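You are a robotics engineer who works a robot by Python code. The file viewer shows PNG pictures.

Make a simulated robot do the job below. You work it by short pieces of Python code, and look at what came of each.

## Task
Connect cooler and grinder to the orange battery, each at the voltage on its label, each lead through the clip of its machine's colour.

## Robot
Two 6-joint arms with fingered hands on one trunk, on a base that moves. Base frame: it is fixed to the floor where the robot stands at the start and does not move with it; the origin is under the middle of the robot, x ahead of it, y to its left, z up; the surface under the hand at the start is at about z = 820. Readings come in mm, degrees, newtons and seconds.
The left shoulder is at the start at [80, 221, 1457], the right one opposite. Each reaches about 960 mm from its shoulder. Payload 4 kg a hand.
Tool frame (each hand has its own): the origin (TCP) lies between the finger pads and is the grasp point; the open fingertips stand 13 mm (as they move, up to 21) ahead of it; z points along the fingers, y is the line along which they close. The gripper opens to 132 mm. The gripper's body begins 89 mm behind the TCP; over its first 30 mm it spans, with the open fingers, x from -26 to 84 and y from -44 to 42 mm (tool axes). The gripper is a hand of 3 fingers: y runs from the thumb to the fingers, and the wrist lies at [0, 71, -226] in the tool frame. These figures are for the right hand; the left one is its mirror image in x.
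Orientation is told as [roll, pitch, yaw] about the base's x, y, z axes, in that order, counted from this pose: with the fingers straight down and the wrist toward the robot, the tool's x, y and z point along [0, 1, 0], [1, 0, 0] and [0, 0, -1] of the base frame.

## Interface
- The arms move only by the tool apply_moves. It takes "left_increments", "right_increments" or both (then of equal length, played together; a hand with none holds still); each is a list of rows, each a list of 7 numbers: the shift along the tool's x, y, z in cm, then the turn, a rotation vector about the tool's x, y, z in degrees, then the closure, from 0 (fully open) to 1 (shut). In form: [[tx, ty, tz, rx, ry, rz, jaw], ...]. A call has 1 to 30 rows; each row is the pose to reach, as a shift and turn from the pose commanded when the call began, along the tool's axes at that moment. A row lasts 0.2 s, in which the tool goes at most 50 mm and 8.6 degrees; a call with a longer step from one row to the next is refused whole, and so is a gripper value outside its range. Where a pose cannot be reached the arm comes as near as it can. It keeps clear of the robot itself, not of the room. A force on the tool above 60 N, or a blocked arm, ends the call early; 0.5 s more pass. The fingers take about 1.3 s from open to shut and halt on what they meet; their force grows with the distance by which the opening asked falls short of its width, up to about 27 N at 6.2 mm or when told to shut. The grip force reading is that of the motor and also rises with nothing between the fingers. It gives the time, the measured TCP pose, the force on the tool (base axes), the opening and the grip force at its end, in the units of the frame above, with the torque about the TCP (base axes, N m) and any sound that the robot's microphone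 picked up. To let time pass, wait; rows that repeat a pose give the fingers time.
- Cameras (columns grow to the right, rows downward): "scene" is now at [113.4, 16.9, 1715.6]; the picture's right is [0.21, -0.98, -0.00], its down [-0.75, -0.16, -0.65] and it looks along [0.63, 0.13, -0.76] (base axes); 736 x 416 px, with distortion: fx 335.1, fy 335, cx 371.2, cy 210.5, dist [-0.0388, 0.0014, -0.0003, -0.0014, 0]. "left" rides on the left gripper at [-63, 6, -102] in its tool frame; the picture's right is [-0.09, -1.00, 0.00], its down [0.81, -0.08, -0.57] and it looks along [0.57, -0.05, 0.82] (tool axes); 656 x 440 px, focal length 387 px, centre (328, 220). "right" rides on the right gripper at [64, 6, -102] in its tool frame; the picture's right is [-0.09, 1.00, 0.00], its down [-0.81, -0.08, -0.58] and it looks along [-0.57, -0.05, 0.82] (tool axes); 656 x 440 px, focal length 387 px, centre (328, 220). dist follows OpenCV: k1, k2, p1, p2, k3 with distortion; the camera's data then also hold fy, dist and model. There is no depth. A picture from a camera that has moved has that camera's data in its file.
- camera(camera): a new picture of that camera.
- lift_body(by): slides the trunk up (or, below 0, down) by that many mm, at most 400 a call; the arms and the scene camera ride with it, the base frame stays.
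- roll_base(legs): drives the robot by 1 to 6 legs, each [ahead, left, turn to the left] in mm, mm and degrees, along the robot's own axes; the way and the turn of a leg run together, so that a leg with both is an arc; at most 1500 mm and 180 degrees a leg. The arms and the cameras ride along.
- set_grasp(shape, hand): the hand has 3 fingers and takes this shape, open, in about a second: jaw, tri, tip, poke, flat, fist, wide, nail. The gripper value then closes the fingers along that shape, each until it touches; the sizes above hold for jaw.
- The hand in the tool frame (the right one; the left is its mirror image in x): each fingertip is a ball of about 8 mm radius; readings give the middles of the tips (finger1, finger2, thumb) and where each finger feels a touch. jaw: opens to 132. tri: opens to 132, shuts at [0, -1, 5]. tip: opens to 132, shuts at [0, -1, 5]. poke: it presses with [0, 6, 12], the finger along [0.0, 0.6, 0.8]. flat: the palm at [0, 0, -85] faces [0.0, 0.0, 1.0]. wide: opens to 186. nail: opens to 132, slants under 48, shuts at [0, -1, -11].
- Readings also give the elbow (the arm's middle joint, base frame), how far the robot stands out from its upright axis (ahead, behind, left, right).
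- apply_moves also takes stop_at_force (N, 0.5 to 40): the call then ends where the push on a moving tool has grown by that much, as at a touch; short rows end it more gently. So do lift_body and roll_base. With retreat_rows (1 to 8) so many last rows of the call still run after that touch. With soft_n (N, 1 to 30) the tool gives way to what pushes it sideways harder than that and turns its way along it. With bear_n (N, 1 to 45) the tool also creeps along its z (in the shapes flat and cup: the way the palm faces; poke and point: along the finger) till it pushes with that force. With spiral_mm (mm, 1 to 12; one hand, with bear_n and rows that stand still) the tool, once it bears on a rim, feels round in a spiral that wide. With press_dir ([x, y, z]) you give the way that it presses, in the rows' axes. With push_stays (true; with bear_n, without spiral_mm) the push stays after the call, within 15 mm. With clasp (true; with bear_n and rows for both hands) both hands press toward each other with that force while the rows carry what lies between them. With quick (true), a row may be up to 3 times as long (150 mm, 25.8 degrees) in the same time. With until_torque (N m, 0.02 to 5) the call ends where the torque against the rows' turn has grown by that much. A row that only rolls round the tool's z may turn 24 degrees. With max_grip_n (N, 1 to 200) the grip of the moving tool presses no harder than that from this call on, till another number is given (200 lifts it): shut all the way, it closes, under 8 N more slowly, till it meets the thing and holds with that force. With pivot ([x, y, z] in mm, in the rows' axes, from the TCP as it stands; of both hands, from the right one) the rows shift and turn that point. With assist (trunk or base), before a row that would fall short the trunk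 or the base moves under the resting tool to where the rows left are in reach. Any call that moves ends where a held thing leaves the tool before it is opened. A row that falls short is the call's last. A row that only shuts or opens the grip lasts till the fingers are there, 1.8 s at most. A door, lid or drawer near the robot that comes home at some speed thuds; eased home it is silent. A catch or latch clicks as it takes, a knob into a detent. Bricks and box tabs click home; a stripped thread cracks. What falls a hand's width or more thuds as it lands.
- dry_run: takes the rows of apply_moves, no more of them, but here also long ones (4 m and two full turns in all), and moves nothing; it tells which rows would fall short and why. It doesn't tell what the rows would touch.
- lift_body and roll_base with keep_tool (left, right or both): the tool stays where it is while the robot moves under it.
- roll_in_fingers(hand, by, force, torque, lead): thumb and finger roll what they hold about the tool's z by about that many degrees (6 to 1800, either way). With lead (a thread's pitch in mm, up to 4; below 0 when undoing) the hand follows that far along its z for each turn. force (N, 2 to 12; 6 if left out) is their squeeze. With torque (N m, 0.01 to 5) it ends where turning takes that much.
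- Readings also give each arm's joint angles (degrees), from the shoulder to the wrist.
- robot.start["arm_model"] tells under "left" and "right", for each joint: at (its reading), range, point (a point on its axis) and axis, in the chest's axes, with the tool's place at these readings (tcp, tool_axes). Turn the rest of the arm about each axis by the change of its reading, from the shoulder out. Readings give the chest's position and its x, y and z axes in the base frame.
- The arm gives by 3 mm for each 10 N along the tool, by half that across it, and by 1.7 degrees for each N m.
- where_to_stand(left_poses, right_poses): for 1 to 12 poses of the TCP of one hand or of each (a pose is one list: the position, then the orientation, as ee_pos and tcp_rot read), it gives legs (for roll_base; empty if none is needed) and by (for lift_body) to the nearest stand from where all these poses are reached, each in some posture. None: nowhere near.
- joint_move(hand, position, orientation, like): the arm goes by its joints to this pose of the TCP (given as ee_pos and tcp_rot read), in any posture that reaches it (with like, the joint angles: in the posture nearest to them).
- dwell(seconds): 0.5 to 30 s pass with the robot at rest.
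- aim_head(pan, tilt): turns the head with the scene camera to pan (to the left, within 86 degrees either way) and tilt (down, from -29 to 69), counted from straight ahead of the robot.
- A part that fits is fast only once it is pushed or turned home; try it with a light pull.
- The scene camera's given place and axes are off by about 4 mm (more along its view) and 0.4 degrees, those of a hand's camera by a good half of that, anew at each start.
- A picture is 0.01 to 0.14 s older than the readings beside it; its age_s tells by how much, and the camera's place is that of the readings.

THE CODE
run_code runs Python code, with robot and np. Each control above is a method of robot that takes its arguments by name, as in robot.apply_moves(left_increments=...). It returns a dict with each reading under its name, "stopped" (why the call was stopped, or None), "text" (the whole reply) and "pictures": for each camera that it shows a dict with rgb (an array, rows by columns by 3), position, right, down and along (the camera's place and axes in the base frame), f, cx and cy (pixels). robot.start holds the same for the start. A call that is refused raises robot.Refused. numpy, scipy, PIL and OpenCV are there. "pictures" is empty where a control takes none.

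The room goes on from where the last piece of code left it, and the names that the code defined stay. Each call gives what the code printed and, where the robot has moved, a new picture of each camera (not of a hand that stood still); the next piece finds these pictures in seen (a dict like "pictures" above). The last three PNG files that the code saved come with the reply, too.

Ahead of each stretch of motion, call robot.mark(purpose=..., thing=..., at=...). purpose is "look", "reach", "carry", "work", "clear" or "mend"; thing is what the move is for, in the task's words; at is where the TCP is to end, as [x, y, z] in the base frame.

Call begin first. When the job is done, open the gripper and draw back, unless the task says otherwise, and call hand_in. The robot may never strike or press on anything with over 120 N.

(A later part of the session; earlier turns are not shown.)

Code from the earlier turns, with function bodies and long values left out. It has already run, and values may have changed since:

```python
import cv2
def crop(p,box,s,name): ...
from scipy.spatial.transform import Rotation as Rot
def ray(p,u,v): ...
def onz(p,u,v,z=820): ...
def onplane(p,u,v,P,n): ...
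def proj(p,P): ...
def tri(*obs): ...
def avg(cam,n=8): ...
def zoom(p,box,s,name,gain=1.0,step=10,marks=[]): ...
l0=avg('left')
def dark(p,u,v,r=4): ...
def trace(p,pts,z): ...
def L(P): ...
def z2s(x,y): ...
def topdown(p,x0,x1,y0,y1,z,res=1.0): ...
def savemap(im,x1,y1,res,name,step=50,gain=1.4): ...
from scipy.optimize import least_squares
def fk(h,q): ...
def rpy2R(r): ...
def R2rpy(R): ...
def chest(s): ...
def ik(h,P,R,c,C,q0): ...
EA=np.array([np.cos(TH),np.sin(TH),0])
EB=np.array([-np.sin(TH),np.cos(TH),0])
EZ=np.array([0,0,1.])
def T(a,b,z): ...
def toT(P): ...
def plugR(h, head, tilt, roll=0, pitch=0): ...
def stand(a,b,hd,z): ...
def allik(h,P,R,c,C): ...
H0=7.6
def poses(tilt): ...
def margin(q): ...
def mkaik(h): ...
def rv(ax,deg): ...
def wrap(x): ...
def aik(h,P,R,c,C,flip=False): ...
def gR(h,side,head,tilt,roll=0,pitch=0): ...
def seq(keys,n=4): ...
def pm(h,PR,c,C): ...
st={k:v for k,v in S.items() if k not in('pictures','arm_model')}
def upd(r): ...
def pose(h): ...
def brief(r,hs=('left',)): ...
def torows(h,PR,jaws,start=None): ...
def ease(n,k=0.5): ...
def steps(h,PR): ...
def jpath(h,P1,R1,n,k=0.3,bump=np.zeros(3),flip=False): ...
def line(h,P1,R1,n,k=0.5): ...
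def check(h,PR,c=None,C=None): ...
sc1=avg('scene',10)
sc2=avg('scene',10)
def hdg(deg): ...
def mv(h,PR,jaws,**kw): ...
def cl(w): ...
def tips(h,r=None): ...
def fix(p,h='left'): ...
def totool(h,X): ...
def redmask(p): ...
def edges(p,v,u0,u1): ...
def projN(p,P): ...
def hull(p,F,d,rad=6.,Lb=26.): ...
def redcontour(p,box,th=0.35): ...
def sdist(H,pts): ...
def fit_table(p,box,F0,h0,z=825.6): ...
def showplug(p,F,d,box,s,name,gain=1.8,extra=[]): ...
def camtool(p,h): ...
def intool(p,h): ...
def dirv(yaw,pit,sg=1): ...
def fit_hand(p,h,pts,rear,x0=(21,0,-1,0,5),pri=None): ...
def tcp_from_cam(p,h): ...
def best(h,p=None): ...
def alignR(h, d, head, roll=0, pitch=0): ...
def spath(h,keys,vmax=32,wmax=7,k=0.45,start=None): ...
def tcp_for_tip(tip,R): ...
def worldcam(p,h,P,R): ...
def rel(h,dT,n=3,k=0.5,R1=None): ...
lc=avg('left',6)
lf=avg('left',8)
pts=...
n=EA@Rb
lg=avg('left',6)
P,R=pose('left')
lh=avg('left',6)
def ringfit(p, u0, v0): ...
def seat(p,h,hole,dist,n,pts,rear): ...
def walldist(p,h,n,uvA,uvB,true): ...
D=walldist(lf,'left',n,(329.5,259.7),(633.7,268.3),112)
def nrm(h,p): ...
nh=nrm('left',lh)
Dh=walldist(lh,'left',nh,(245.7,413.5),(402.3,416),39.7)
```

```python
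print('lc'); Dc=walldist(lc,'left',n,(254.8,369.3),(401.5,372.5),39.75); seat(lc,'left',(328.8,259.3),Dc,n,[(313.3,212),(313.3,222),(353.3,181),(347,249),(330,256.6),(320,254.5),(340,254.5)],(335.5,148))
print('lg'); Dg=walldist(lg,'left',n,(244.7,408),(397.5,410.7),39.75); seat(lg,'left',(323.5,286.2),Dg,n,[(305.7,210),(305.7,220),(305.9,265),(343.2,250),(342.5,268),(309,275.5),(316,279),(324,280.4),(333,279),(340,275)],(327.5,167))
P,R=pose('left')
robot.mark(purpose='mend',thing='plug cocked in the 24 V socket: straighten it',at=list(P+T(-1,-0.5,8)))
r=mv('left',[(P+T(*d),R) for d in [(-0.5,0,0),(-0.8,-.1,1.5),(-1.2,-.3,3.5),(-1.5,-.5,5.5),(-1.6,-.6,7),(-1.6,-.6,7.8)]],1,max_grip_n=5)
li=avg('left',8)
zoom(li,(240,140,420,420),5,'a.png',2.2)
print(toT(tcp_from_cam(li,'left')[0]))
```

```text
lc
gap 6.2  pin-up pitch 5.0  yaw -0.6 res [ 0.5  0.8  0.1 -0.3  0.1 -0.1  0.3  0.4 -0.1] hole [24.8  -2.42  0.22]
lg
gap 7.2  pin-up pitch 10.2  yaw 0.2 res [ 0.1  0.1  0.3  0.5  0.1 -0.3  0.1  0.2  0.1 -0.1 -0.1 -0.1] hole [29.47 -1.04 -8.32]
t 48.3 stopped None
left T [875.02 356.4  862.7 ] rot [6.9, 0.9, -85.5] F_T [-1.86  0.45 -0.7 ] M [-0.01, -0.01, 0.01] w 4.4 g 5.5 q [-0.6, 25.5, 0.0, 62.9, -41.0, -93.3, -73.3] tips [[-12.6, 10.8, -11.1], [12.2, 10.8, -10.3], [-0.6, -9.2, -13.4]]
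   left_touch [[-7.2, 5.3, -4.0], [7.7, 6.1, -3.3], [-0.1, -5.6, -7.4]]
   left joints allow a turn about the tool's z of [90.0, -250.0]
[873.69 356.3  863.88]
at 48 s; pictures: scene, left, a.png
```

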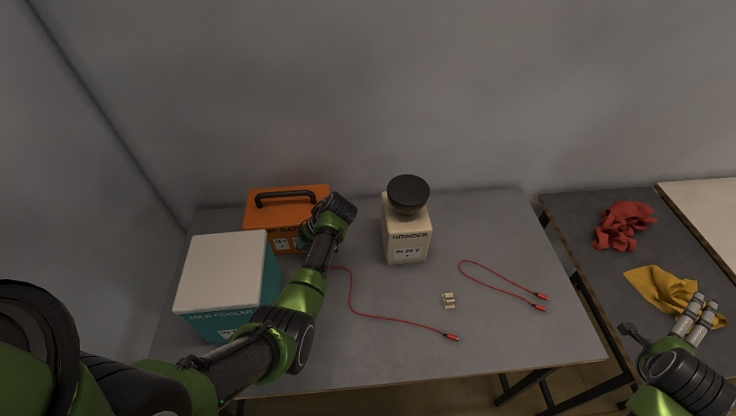

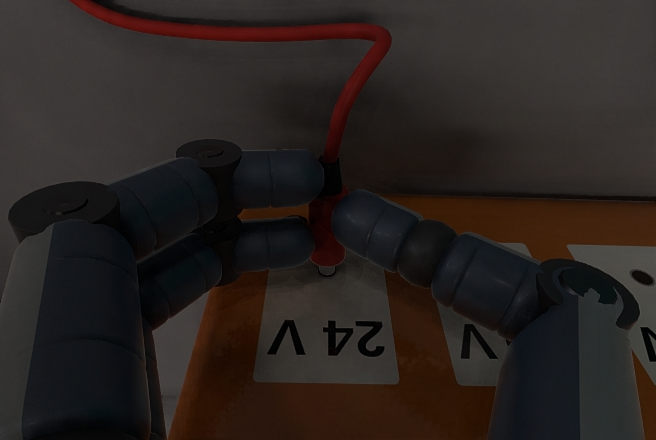

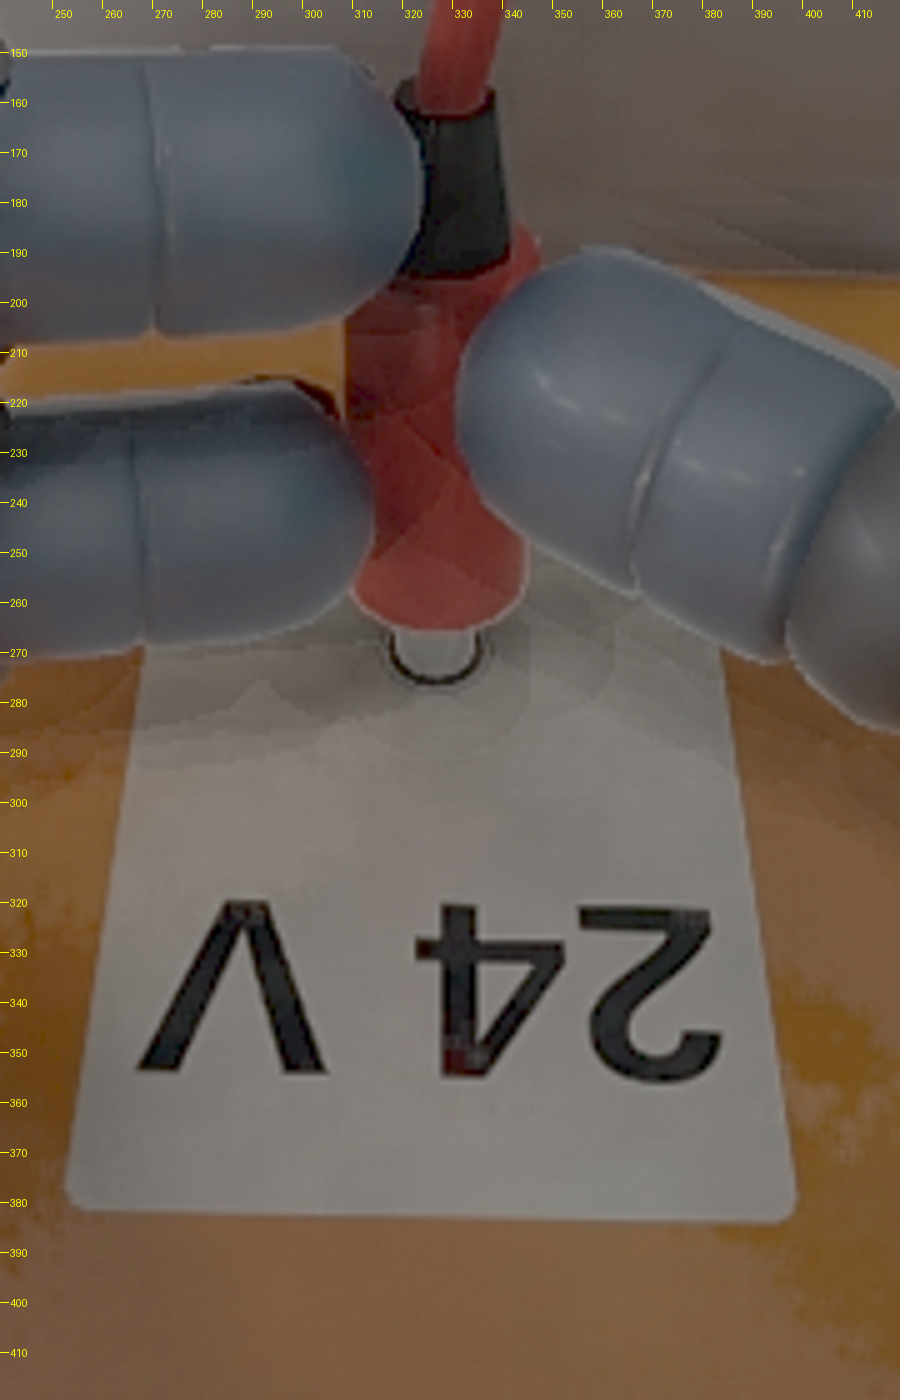

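```python
ni=nrm('left',li); Di=walldist(li,'left',ni,(251.8,381.3),(399.5,384),39.75); print(Di,ringfit(li,326.5,269)[[0,6,12]])
(Fi,di),Hi=seat(li,'left',(326.6,269),Di,ni,[(308.5,205),(308.5,218),(347.8,192),(345,250),(344,257),(338,263),(327,265.7),(316,263.5),(311,259.5),(345,186.5)],(328.5,158))
print(Fi,di, Fi-di*Fi[0])
showplug(intool(li,'left'),Fi,di,(280,140,380,290),7,'a.png',2.0)
sc=avg('scene',6); zoom(sc,(270,190,380,290),10,'b.png',1.5)
```

```text
26.694761890715498 [[335.3 269. ]
 [326.5 275.9]
 [317.8 269. ]]
gap 6.7  pin-up pitch 4.1  yaw 1.3 res [ 0.7  0.4  0.5  0.   0.2  0.4  0.3 -0.1 -0.1  0.4 -0.  -0.1] hole [27.1  -1.86 -2.29]
[20.4  -1.35 -2.62] [ 1.   -0.08  0.05] [ 0.08  0.21 -3.6 ]
at 48 s; pictures: a.png, b.png
```

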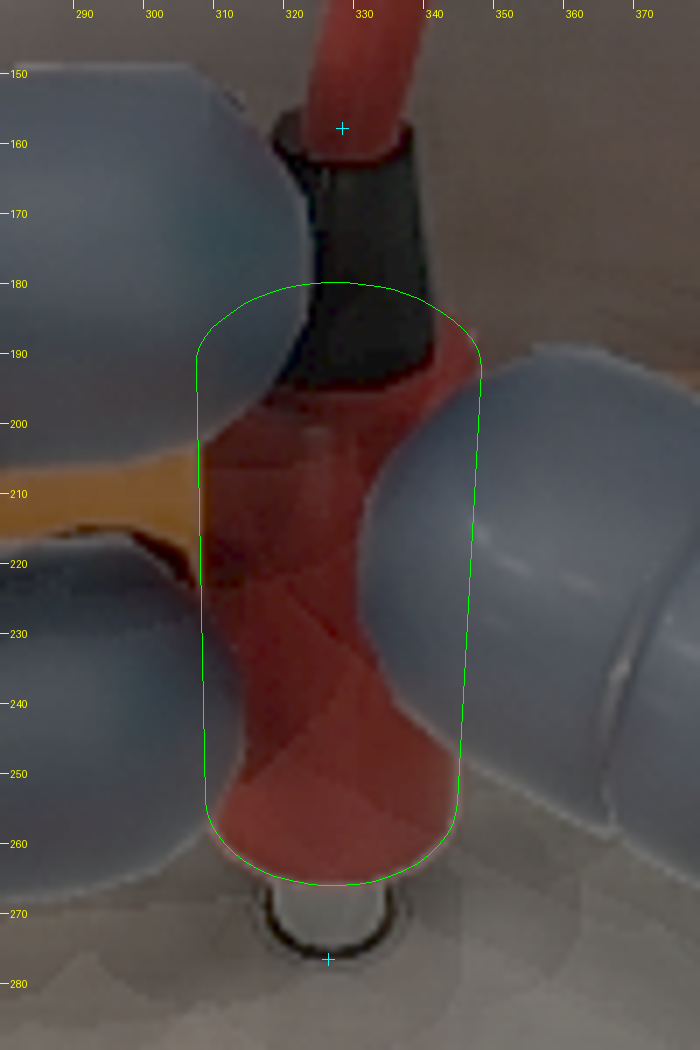

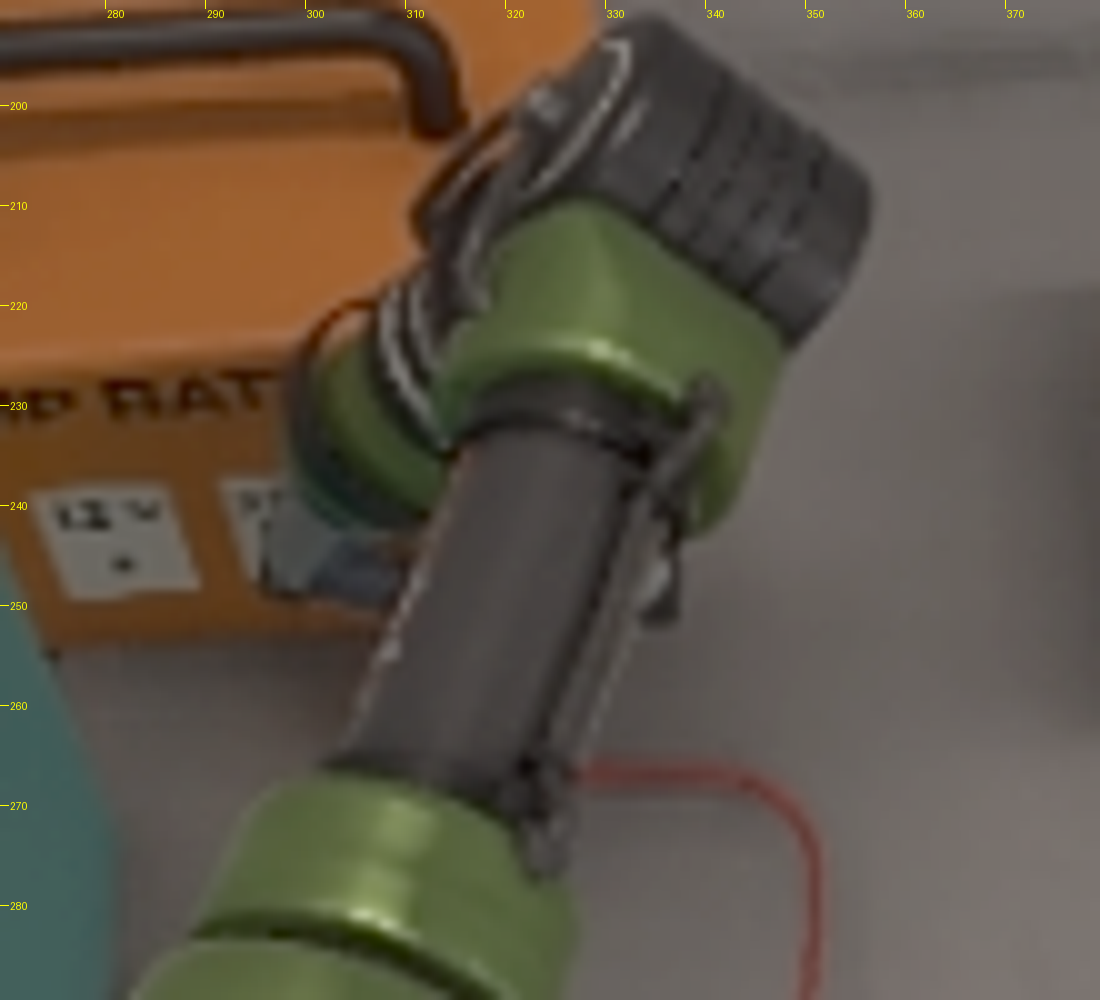

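```python
Pb,Rb=best('left',li); Hw=Pb+Rb@Hi; print('hole',toT(Hw))
P,R=pose('left'); Hr=P+R@Hi   # the hole in the frame of the reading
dd=Rot.from_euler('ZY',[H0+0.5,-7.5],degrees=True).apply([1,0,0]); print(toT(dd))
Rn=Rot.from_euler('ZY',[H0-3.0,0],degrees=True).as_matrix()@gR('left','rear',0,17.5)
Pn=Hr-dd*28.5+EZ*0.3-Rn@np.array([0,0.2,-12.])
print(toT(Pn-P),R2rpy(Rn))
robot.mark(purpose='mend',thing='plug in the 24 V socket: regrip with the pads',at=list(Pn))
PR=[(P,R)]+line('left',Pn,Rn,4,0.3)
r=mv('left',PR,[cl(22)]*5)
lj=avg('left',8); zoom(lj,(220,140,440,440),4.5,'a.png',2.2)
```

```text
hole [901.05 356.69 868.82]
[0.99 0.01 0.13]
[ 2.05  0.1  -9.31] [ 17.5   0.  -85.4]
t 50.6 stopped None
left T [876.44 354.9  853.  ] rot [17.4, 0.1, -85.4] F_T [ 0.42 -0.66 -0.7 ] M [-0.02, 0.02, 0.0] w 21.8 g 0.0 q [-1.5, 18.9, 0.0, 70.1, -43.0, -86.6, -66.0] tips [[-12.0, 19.4, -9.4], [12.3, 19.6, -10.7], [-0.1, -20.5, -11.8]]
   left joints allow a turn about the tool's z of [90.0, -250.0]
at 51 s; pictures: scene, left, a.png
```

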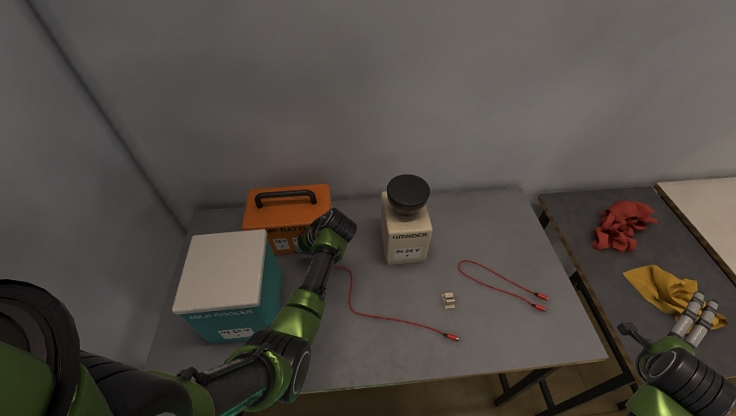

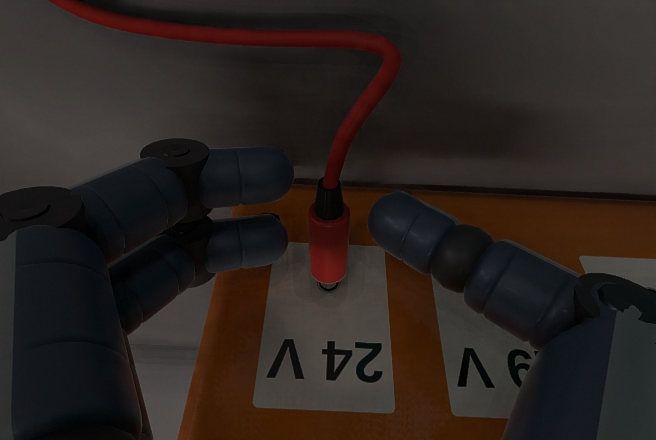

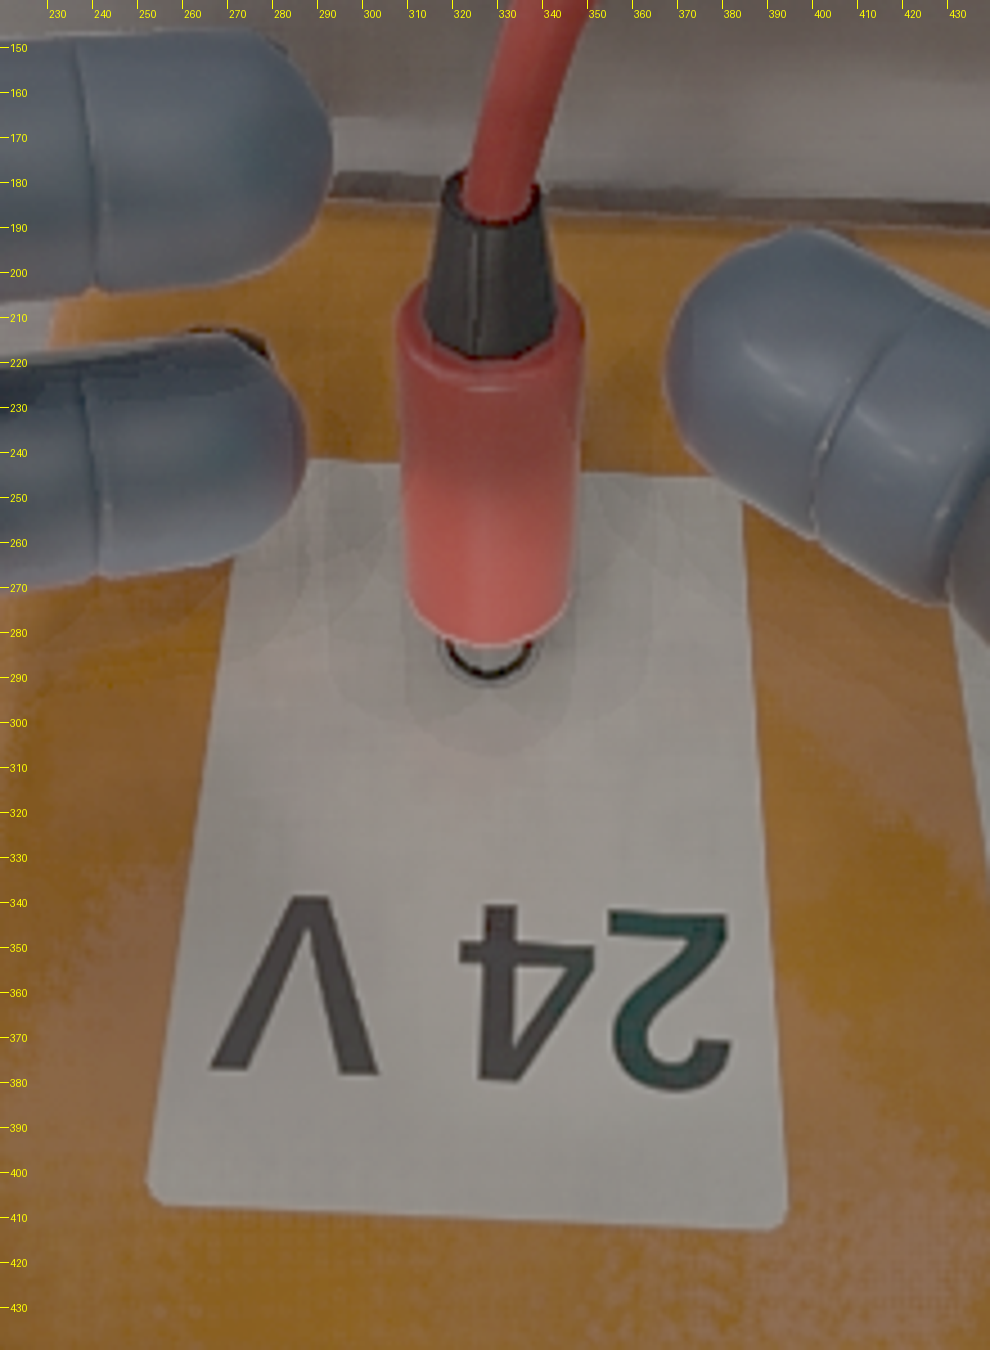

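```python
nj=nrm('left',lj); Dj=walldist(lj,'left',nj,(251.3,407),(395,412.8),39.75); print(Dj,nj,ringfit(lj,328,282)[[0,6,12]])
ptsj=[(307.5,213),(308,235),(308.8,255),(309.8,272),(349.8,213),(348.8,235),(347.6,255),(346.3,272),(314,278.8),(321,282),(328,283.2),(336,282),(343,277.5),(311,204.5),(346,204.5)]
(Fj,dj),Hj=seat(lj,'left',(328,282.2),Dj,nj,ptsj,(328.6,183.3))
print(Fj,dj,[Fj-dj*s for s in (10,22,34)])
fit_hand(lj,'left',ptsj,(328.6,183.3),x0=(22,-1,-8,-3,11))
```

```text
25.531552614307486 [ 0.95 -0.05  0.3 ] [[337.3 282. ]
 [328.  289.6]
 [319.  282. ]]
gap 7.3  pin-up pitch 6.8  yaw 1.8 res [ 0.5  0.1 -0.1 -0.3  0.2 -0.  -0.1 -0.2 -0.6  0.1  0.1 -0.1 -0.1 -0.5
 -0.6  0.2 -0.4] hole [28.83 -2.5  -6.93]
[21.69 -1.89 -8.27] [ 0.98 -0.08  0.18] [array([ 11.9 ,  -1.04, -10.1 ]), array([  0.15,  -0.02, -12.31]), array([-11.6 ,   1.  , -14.51])]
fit [21.41, -1.85, -8.57, -4.93, 10.67] res [ 0.6  0.1 -0.  -0.3  0.3  0.1 -0.  -0.2 -0.5  0.2  0.1 -0.1 -0.1 -0.4
 -0.4  0.1 -0.4 -0.1 -0.2]
at 51 s; pictures: none, as the robot has not moved
```

```python
P,R=pose('left'); Hr=P+R@Hj
def about(P,R,C,rotv):
    Q=Rot.from_rotvec(rotv,degrees=True).as_matrix(); return C+Q@(P-C),Q@R
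r=mv('left',[(P,R)]*3,1,max_grip_n=16)
P,R=pose('left'); Hr=P+R@Hj
robot.mark(purpose='mend',thing='plug cocked in the 24 V socket: straighten it',at=list(about(P,R,Hr,EB*8)[0]))
PR=[about(P,R,Hr,EB*a) for a in (1.5,4,6.5,8)]; print([toT(p-P) for p,_ in PR])
r=mv('left',PR,1)
lk=avg('left',8); zoom(lk,(220,140,440,440),4.5,'a.png',2.2)
```

```text
t 52.0 stopped None
left T [876.45 355.   853.1 ] rot [17.4, 0.0, -85.4] F_T [ 0.14  0.28 -0.9 ] M [-0.01, 0.03, 0.0] w 5.5 g 16.1 q [-1.5, 18.9, 0.0, 70.1, -42.9, -86.6, -66.0] tips [[-11.7, 9.4, -10.9], [12.3, 11.4, -11.0], [-0.5, -12.0, -12.9]]
   left_mean force [-0.03, 0.24, -0.08]
   left_touch [[-10.8, 5.1, -14.4], [10.9, 6.5, -10.7], [1.6, -4.7, -12.4]]
   right_mean force [0.16, 0.03, 0.03]
   left joints allow a turn about the tool's z of [90.0, -250.0]
[array([-0.39, -0.  ,  0.67]), array([-1.  ,  0.  ,  1.82]), array([-1.56,  0.  ,  2.99]), array([-1.87, -0.  ,  3.7 ])]
t 53.2 stopped None
left T [875.66 355.11 855.  ] rot [9.6, -0.7, -85.5] F_T [-3.54 -0.84 -0.1 ] M [-0.01, -0.06, -0.01] w 5.6 g 16.1 q [-0.4, 23.5, 0.0, 65.0, -40.1, -90.8, -71.6] tips [[-11.7, 9.4, -10.9], [12.3, 11.4, -11.0], [-0.5, -12.0, -12.9]]
   left_touch [[-10.5, 4.4, -13.5], [11.6, 5.9, -10.9], [1.0, -5.7, -12.2]]
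   left joints allow a turn about the tool's z of [90.0, -250.0]
at 53 s; pictures: scene, left, a.png
```

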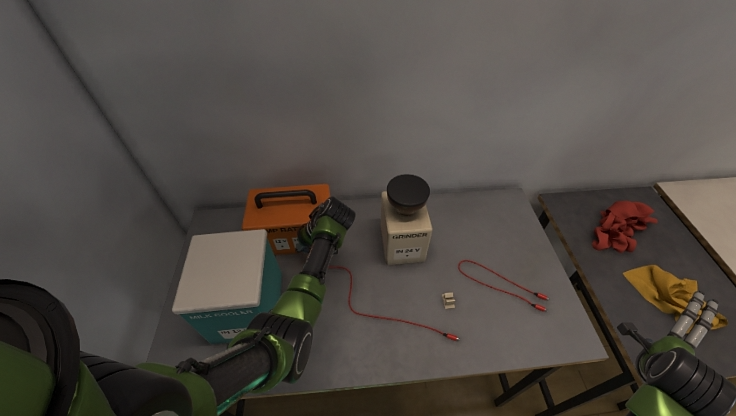

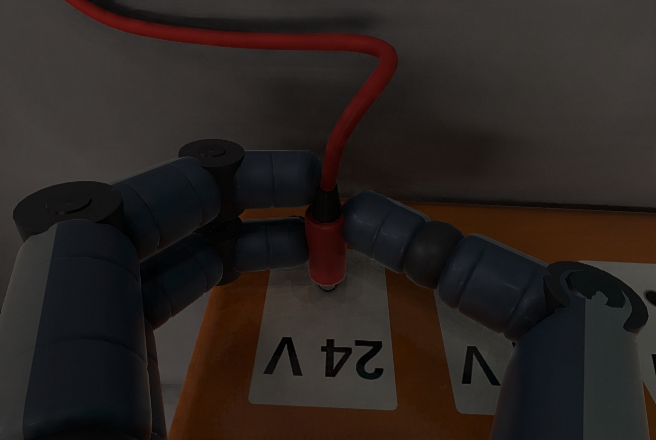

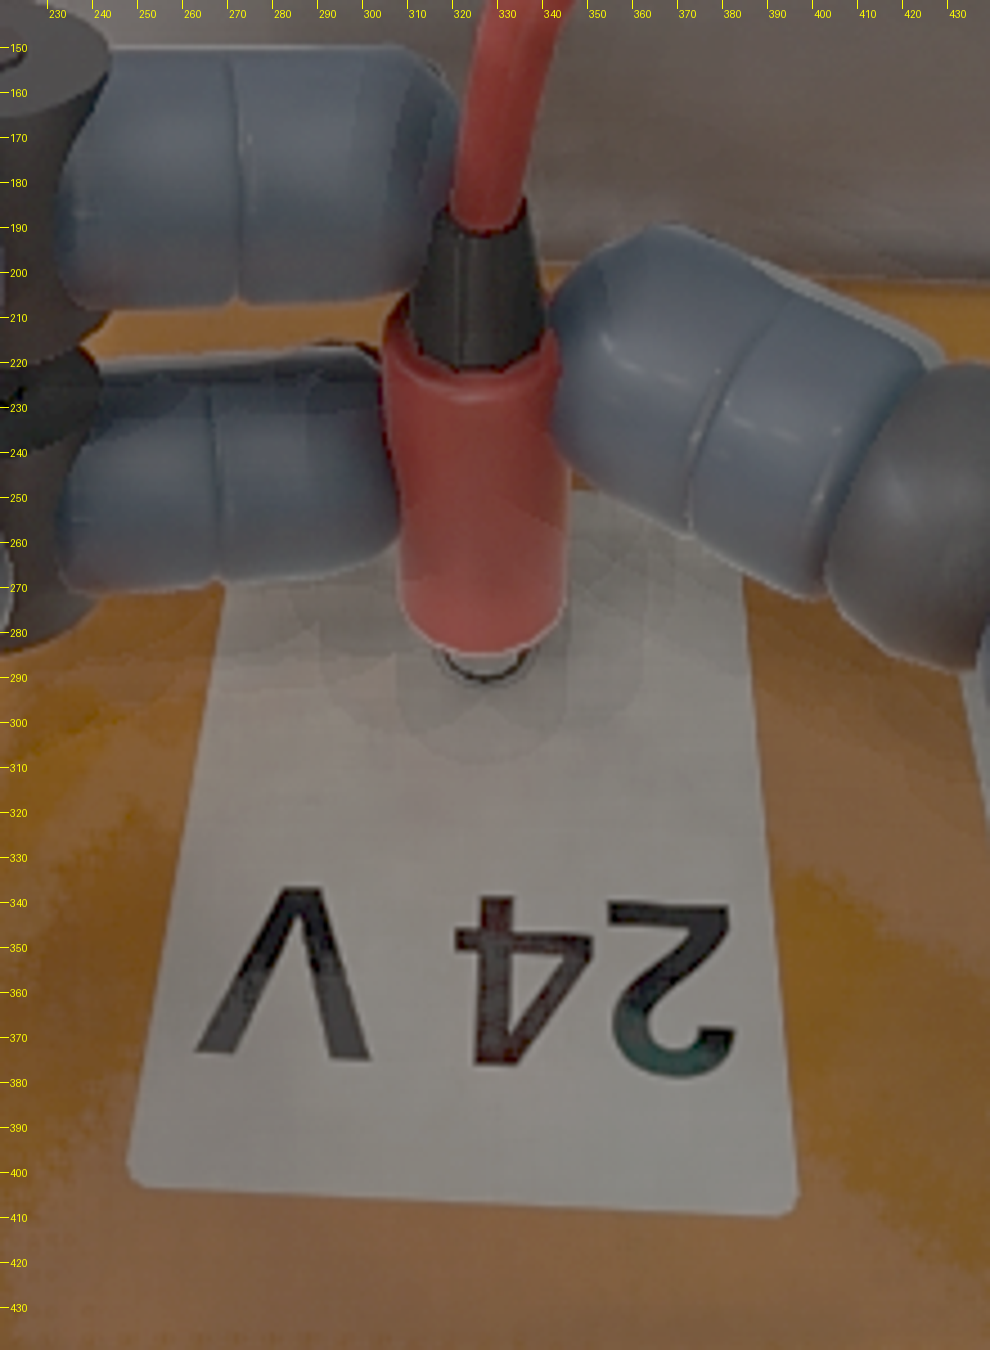

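```python
nk=nrm('left',lk); Dk=walldist(lk,'left',nk,(246.8,403),(397.5,410),39.75); print(Dk,nk,ringfit(lk,327.3,283)[[0,6,12]])
ptsk=[(304.5,216),(305.3,230),(308,266),(308.6,273),(346.3,250),(345.8,265),(345.4,273),(313,280.3),(320,283.8),(327,285),(335,283.8),(342,279)]
(Fk,dk),Hk=seat(lk,'left',(327.3,283.4),Dk,nk,ptsk,(326.7,186))
print(Fk,dk,toT(best('left',lk)[1]@dk))
```

```text
26.892234534962597 [ 0.98 -0.05  0.17] [[339.1 283. ]
 [327.3 290.5]
 [321.9 283. ]]
gap 7.4  pin-up pitch -2.5  yaw 2.4 res [-0.2 -0.2 -0.1 -0.2  0.5  0.3 -0.  -0.3  0.2  0.1 -0.1  0.  -0.5 -0. ] hole [28.52 -2.24 -7.85]
[21.26 -1.54 -9.4 ] [ 0.97 -0.09  0.21] [ 1.    0.04 -0.04]
at 53 s; pictures: none, as the robot has not moved
```

```python
P,R=pose('left')
robot.mark(purpose='work',thing='plug into the battery, 24 V socket',at=list(P+T(8,0,0)))
r=mv('left',[(P+T(a,min(0.9,a*.4),0),R) for a in (0.5,2,3.5,5,6.5,8,9.5,11,12.5,14,15.5,17)],1,stop_at_force=15,max_grip_n=24)
lm=avg('left',8); zoom(lm,(220,140,440,440),4.5,'a.png',2.2)
print(toT(tcp_from_cam(lm,'left')[0])); print(r['text'][-400:])
```

```text
t 56.3 stopped stopped in row 12 (left hand): the force on the tool changed by as much as was asked; the commanded pose now lies on the row's line, as far along as the tool got
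left T [882.63 358.21 855.6 ] rot [9.3, -0.6, -85.7] F_T [-3.98  0.43  0.6 ] M [0.02, -0.12, -0.09] w 5.8 g 23.9 q [0.0, 25.0, 0.0, 62.5, -40.2, -89.9, -71.5] tips [[-12.4, 9.6, -10.5], [12.3, 11.4, -11.0], [-0.2, -10.4, -14.0]]
   left_touch [[-10.3, 4.7, -15.0], [10.8, 6.4, -12.6], [1.1, -5.0, -14.9]]
   left joints allow a turn about the tool's z of [90.0, -250.0]
   heard snap
   stopped in row 12 (left hand) the force on the tool changed by as much as was asked; the commanded pose now lies on the row's line, as far along as the tool got
[880.94 356.08 856.48]
ding: [150.7, 285.8, -9.8]
stands out: [663.0, 290.0, 365.0, 538.0]
chest position: [155.0, 285.0, 1456.7]
chest axes: [[0.9855, -0.1697, -0.0015], [0.1697, 0.9855, 0.0005], [0.0014, -0.0007, 1.0]]
head pan, tilt: [12.0, 49.5]
heard: snap
stopped in row 12 (left hand): the force on the tool changed by as much as was asked; the commanded pose now lies on the row's line, as far along as the tool got
at 56 s; pictures: scene, left, a.png
```

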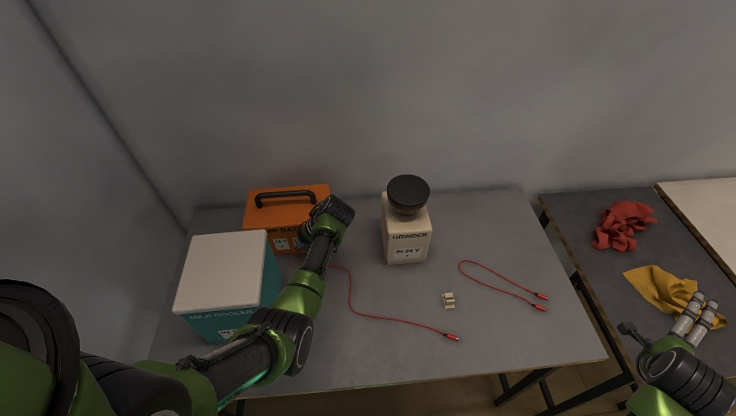

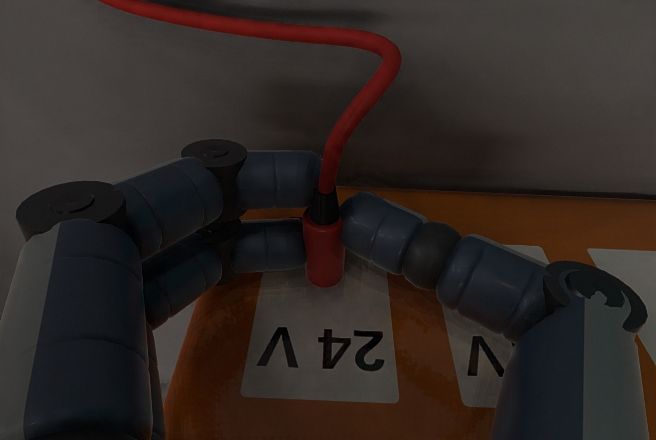

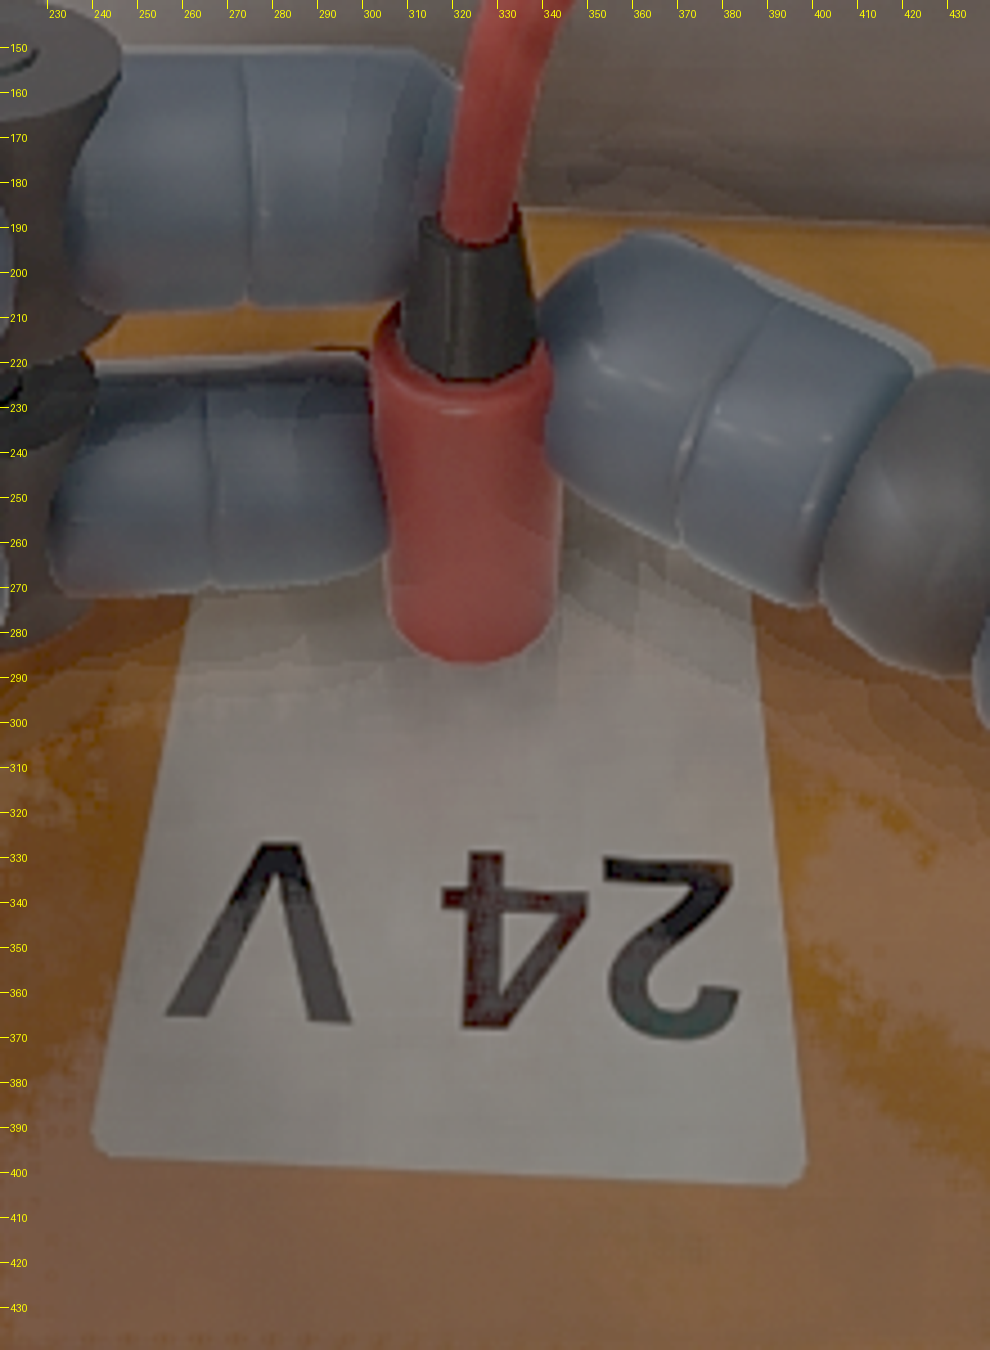

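```python
P,R=pose('left')
robot.mark(purpose='work',thing='light pull on the plug in the 24 V socket',at=list(P+T(-3,0,0)))
r=mv('left',[(P+T(a,0,0),R) for a in (-1.5,-2.6,-3,-3,-3)],1)
ln=avg('left',6); zoom(ln,(220,140,440,440),3,'a.png',2.2)
```

```text
t 57.3 stopped None
left T [882.15 355.35 855.9 ] rot [9.1, -0.6, -85.8] F_T [-2.43 -1.59 -2.1 ] M [0.04, -0.05, -0.08] w 6.0 g 24.0 q [0.0, 24.9, 0.0, 62.8, -40.2, -90.2, -71.7] tips [[-12.4, 9.6, -10.5], [12.3, 11.4, -11.0], [-0.2, -10.4, -14.0]]
   left_mean force [-2.68, -0.97, -1.04]
   left_touch [[-9.8, 5.0, -15.7], [11.4, 6.4, -12.7], [0.4, -4.8, -15.4]]
   right_mean force [0.04, -0.17, 0.06]
   left joints allow a turn about the tool's z of [90.0, -250.0]
at 57 s; pictures: scene, a.png
```

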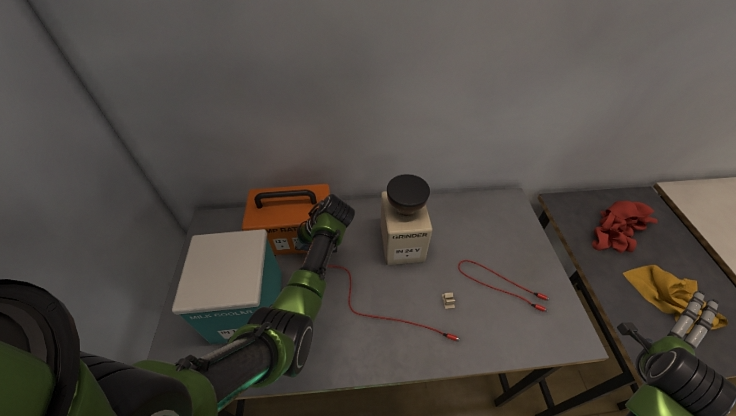

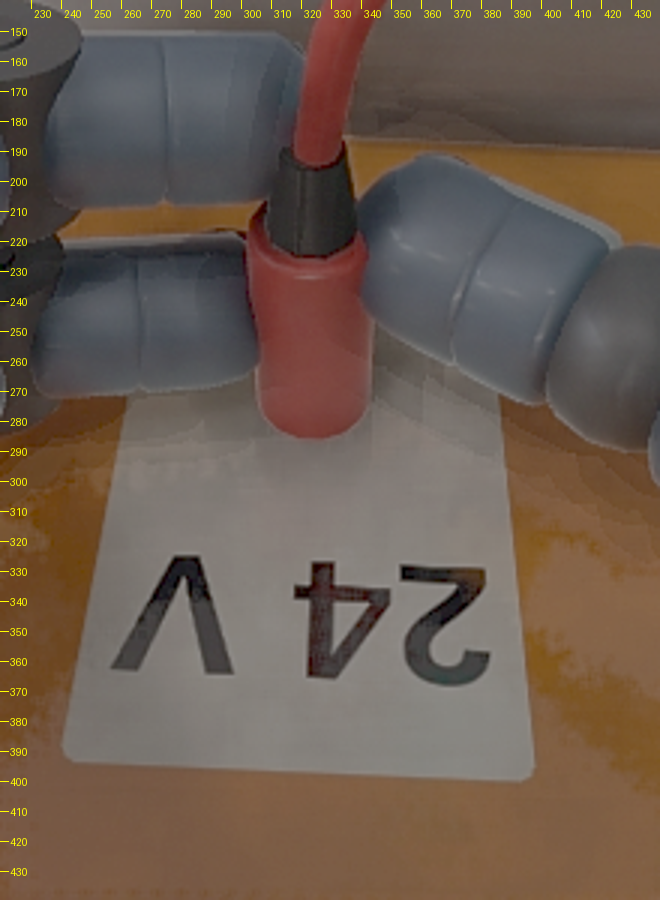

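```python
P,R=pose('left')
r=mv('left',[(P+T(a,0,0),R) for a in (-1,-2,-3,-4,-4.5,-4.5,-4.5)],1,stop_at_force=6)
lo=avg('left',6); zoom(lo,(220,140,440,440),3,'a.png',2.2)
```

```text
t 58.8 stopped stopped in row 5 (left hand): the force on the tool changed by as much as was asked; the commanded pose now lies on the row's line, as far along as the tool got
left T [881.88 354.88 856.7 ] rot [9.4, -0.6, -85.6] F_T [ 1.44  0.21 -0.6 ] M [0.02, 0.04, -0.03] w 5.9 g 24.0 q [-0.1, 24.8, 0.0, 63.2, -40.2, -90.4, -71.7] tips [[-12.4, 9.6, -10.5], [12.3, 11.4, -11.0], [-0.2, -10.4, -14.0]]
   left_touch [[-9.2, 4.8, -15.1], [10.9, 6.7, -12.5], [1.0, -5.0, -14.8]]
   left joints allow a turn about the tool's z of [90.0, -250.0]
   stopped in row 5 (left hand) the force on the tool changed by as much as was asked; the commanded pose now lies on the row's line, as far along as the tool got
at 59 s; pictures: scene, a.png
```

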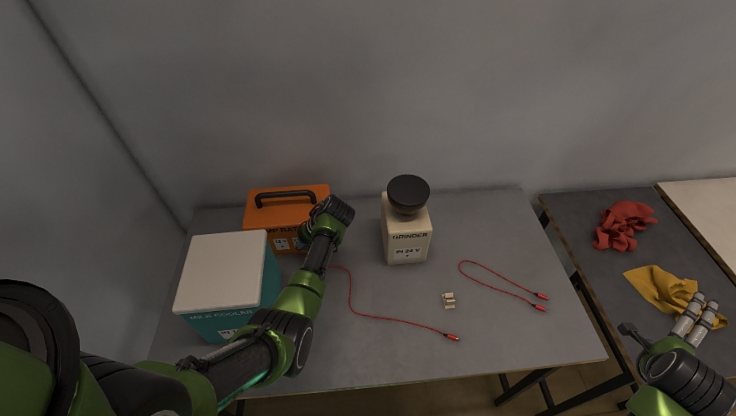

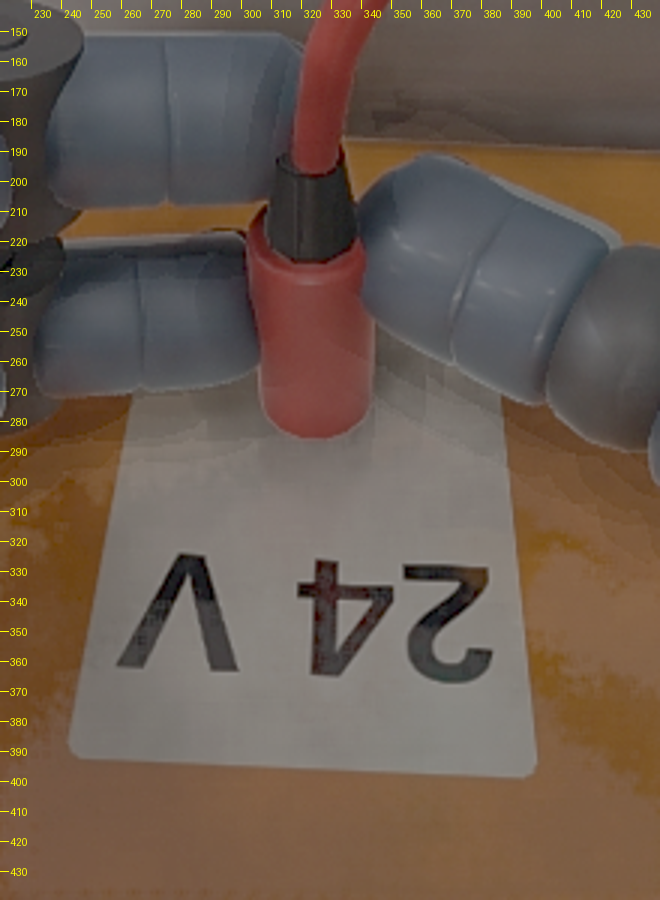

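```python
sc3=avg('scene',8)
zoom(sc3,(365,165,450,275),11,'a.png',1.4,step=5); zoom(sc1,(335,125,395,225),11,'b.png',1.4,step=5)
BOX={'bat':[(902,1058),(319,559),(820,970)],'handle':[(968,990),(350,525),(970,1025)],'gr':[(828,985),(31,153),(820,972)],'hop':[(860,966),(36,144),(972,1068)],
     'cool':[(630,833),(460,645),(820,1048)],'clipC':[(687,715),(-23,3),(820,843)],'clipT':[(687,715),(377,403),(820,843)],'table':[(500,1120),(-394,793),(780,820)]}
def handpts(h,w):
    s=1 if h=='left' else -1; out=[]
    def cap(a,ra,b,rb,nm):
        for t in np.linspace(0,1,5): out.append((np.array(a,float)*(1-t)+np.array(b,float)*t,ra*(1-t)+rb*t,nm))
    for x in(-12,12):
        cap((x,w/2+8,-11),8,(x,w/2+26.5,-18.6),9,'fd'); cap((x,w/2+26.5,-18.6),9,(x,w/2+39,-48.6),11,'fm'); cap((x,w/2+39,-48.6),11,(x,32,-95),12,'fp')
    cap((0,-w/2-8.5,-13),8.5,(0,-w/2-25,-25),10,'td'); cap((0,-w/2-25,-25),10.5,(0,-w/2-49,-46),13,'tm'); cap((0,-w/2-49,-46),13,(0,-38,-95),14,'tp')
    cap((0,-18,-112),27,(0,16,-112),27,'palm'); cap((0,-10,-132),32,(0,24,-172),34,'flange'); cap((0,24,-172),34,(0,71,-226),52,'wrist')
    cap((-30*s,6,-125),8,(-68*s,6,-110),21,'cam')
    return out
def clear(h,PR,w=12,skip=(),c=None,C=None,top=6):
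    if c is None: c,C=chest(st)
    hp=handpts(h,w); X0=np.array([a for a,_,_ in hp]); rad=np.array([b for _,b,_ in hp]); nms=[n_ for _,_,n_ in hp]; res={}
    for i,(P,R) in enumerate(PR):
        q,_=aik(h,P,R,c,C); pts=c+fk(h,q)[2]@C.T
        arm=np.array([pts[5]*(1-t)+pts[3]*t for t in np.linspace(.15,1,8)]+[pts[3]*(1-t)+pts[1]*t for t in (.25,.5)])
        X=toT(np.vstack([P+X0@R.T,arm])); rr=np.r_[rad,np.linspace(38,62,8),55,55]; nn=nms+['forearm']*8+['upper']*2
        for b,bx in BOX.items():
            if b in skip: continue
            lo=np.array([x[0] for x in bx]);hi=np.array([x[1] for x in bx]); d=np.linalg.norm(np.maximum(0,np.maximum(lo-X,X-hi)),axis=1)-rr; j=d.argmin()
            if b not in res or d[j]<res[b][0]: res[b]=(round(float(d[j]),1),nn[j],i)
    print('clearance',sorted([(v,k) for k,v in res.items()])[:top])
clear('left',[pose('left')],6)
```

```text
clearance [((2.7, 'fd', 0), 'bat'), ((37.7, 'fd', 0), 'table'), ((55.6, 'tm', 0), 'cool'), ((75.0, 'flange', 0), 'handle'), ((94.1, 'wrist', 0), 'hop'), ((118.8, 'cam', 0), 'clipT')]
at 59 s; pictures: a.png, b.png
```

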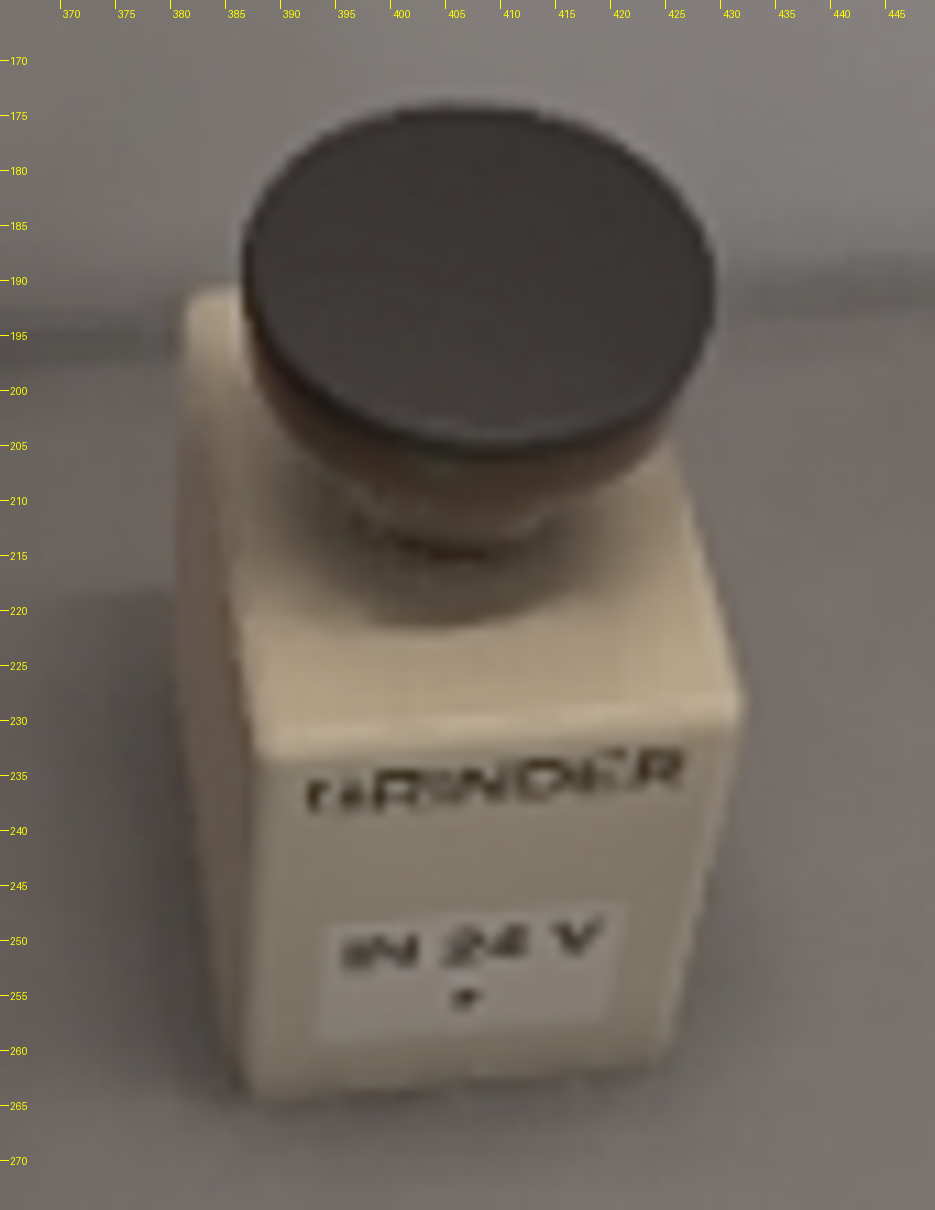

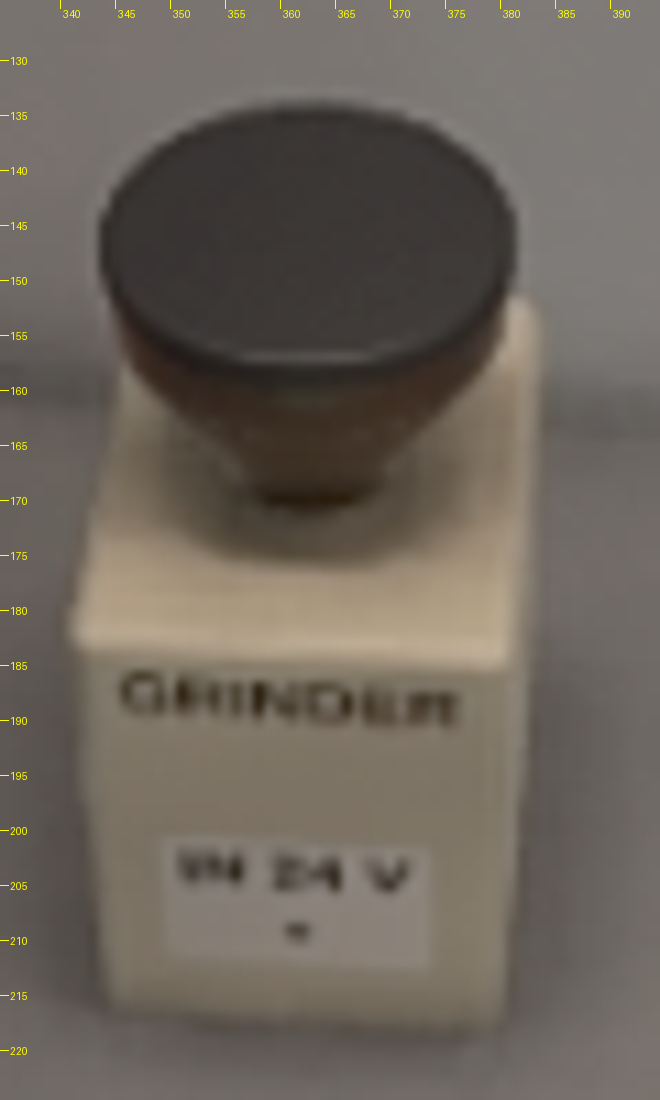

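```python
np.set_printoptions(precision=1,suppress=True)
for nm,a,b in [('FLtop',(341,182.5),(387.8,232)),('FRtop',(381,184.5),(432,228.5)),('FLbot',(344,216.8),(386.5,265)),('FRbot',(380.5,219),(425.5,261.5)),('hole',(361.5,209.3),(406.7,255.3)),('hop',(362.5,145.7),(408,189.5))]:
    X,e=tri((sc1,*a),(sc3,*b)); print(nm,toT(X),e)
for z in (985,995): print(z,'BL',toT(onz(sc3,381,190.7,z)),'BR',toT(onz(sc1,383.5,151.7,z)),'FL',toT(onz(sc3,387.8,232,z)))
print('bottom',[toT(onz(sc3,*q,820)) for q in [(386.5,265),(425.5,261.5),(380,219)]],[toT(onz(sc1,*q,820)) for q in [(344,216.8),(380.5,219)]])
print('hole z868.5',toT(onz(sc3,406.7,255.3,868.5)),toT(onz(sc1,361.5,209.3,868.5)),toT(onz(l0,300.8,41,868.5)))
print('bat24 z868.5',toT(onz(sc2,319,243,868.5)),toT(onz(sc1,289.3,190.1,868.5)),toT(onz(l0,258.3,318.9,868.5)))
# trace of the lead at the start, from the top-down map of sc1 (0.7 mm per px)
pp=[(952,588),(915,565),(870,541),(800,513),(740,492),(690,479),(650,473),(622,480),(606,497),(603,520),(614,543),(640,563),(690,584),(760,600),(830,613),(890,628),(934,641)]
print('lead L',L(np.array(pp,float))*0.7)
savemap(topdown(sc3,500.,1000.,-150.,600.,823.,0.6),1000,600,0.6,'a.png')
```

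```text
FLtop [837.2 150.3 983.3] [0.3, 0.3]
FRtop [839.8  26.9 980.7] [0.1, 0.1]
FLbot [827.4 149.5 827.9] [0.2, 0.2]
FRbot [835.6  25.1 816.6] [0.5, 0.5]
hole [832.4  89.3 866.3] [0.3, 0.3]
hop [ 909.7   89.3 1070.5] [1.2, 1.2]
985 BL [991.7 151.2 985. ] BR [991.5  27.2 985. ] FL [836.2 150.3 985. ]
995 BL [982.2 152.5 995. ] BR [979.4  26.8 995. ] FL [828.9 151.6 995. ]
bottom [array([832.2, 148.6, 820. ]), array([833. ,  26.3, 820. ]), array([1015.2,  148.4,  820. ])] [array([833.6, 150.9, 820. ]), array([833.3,  24.8, 820. ])]
hole z868.5 [830.7  89.8 868.5] [830.8  88.9 868.5] [831.7  94.6 868.5]
bat24 z868.5 [900.  350.5 868.5] [899.9 349.6 868.5] [901.2 354.8 868.5]
lead L 535.0075239397123
at 59 s; pictures: a.png
```

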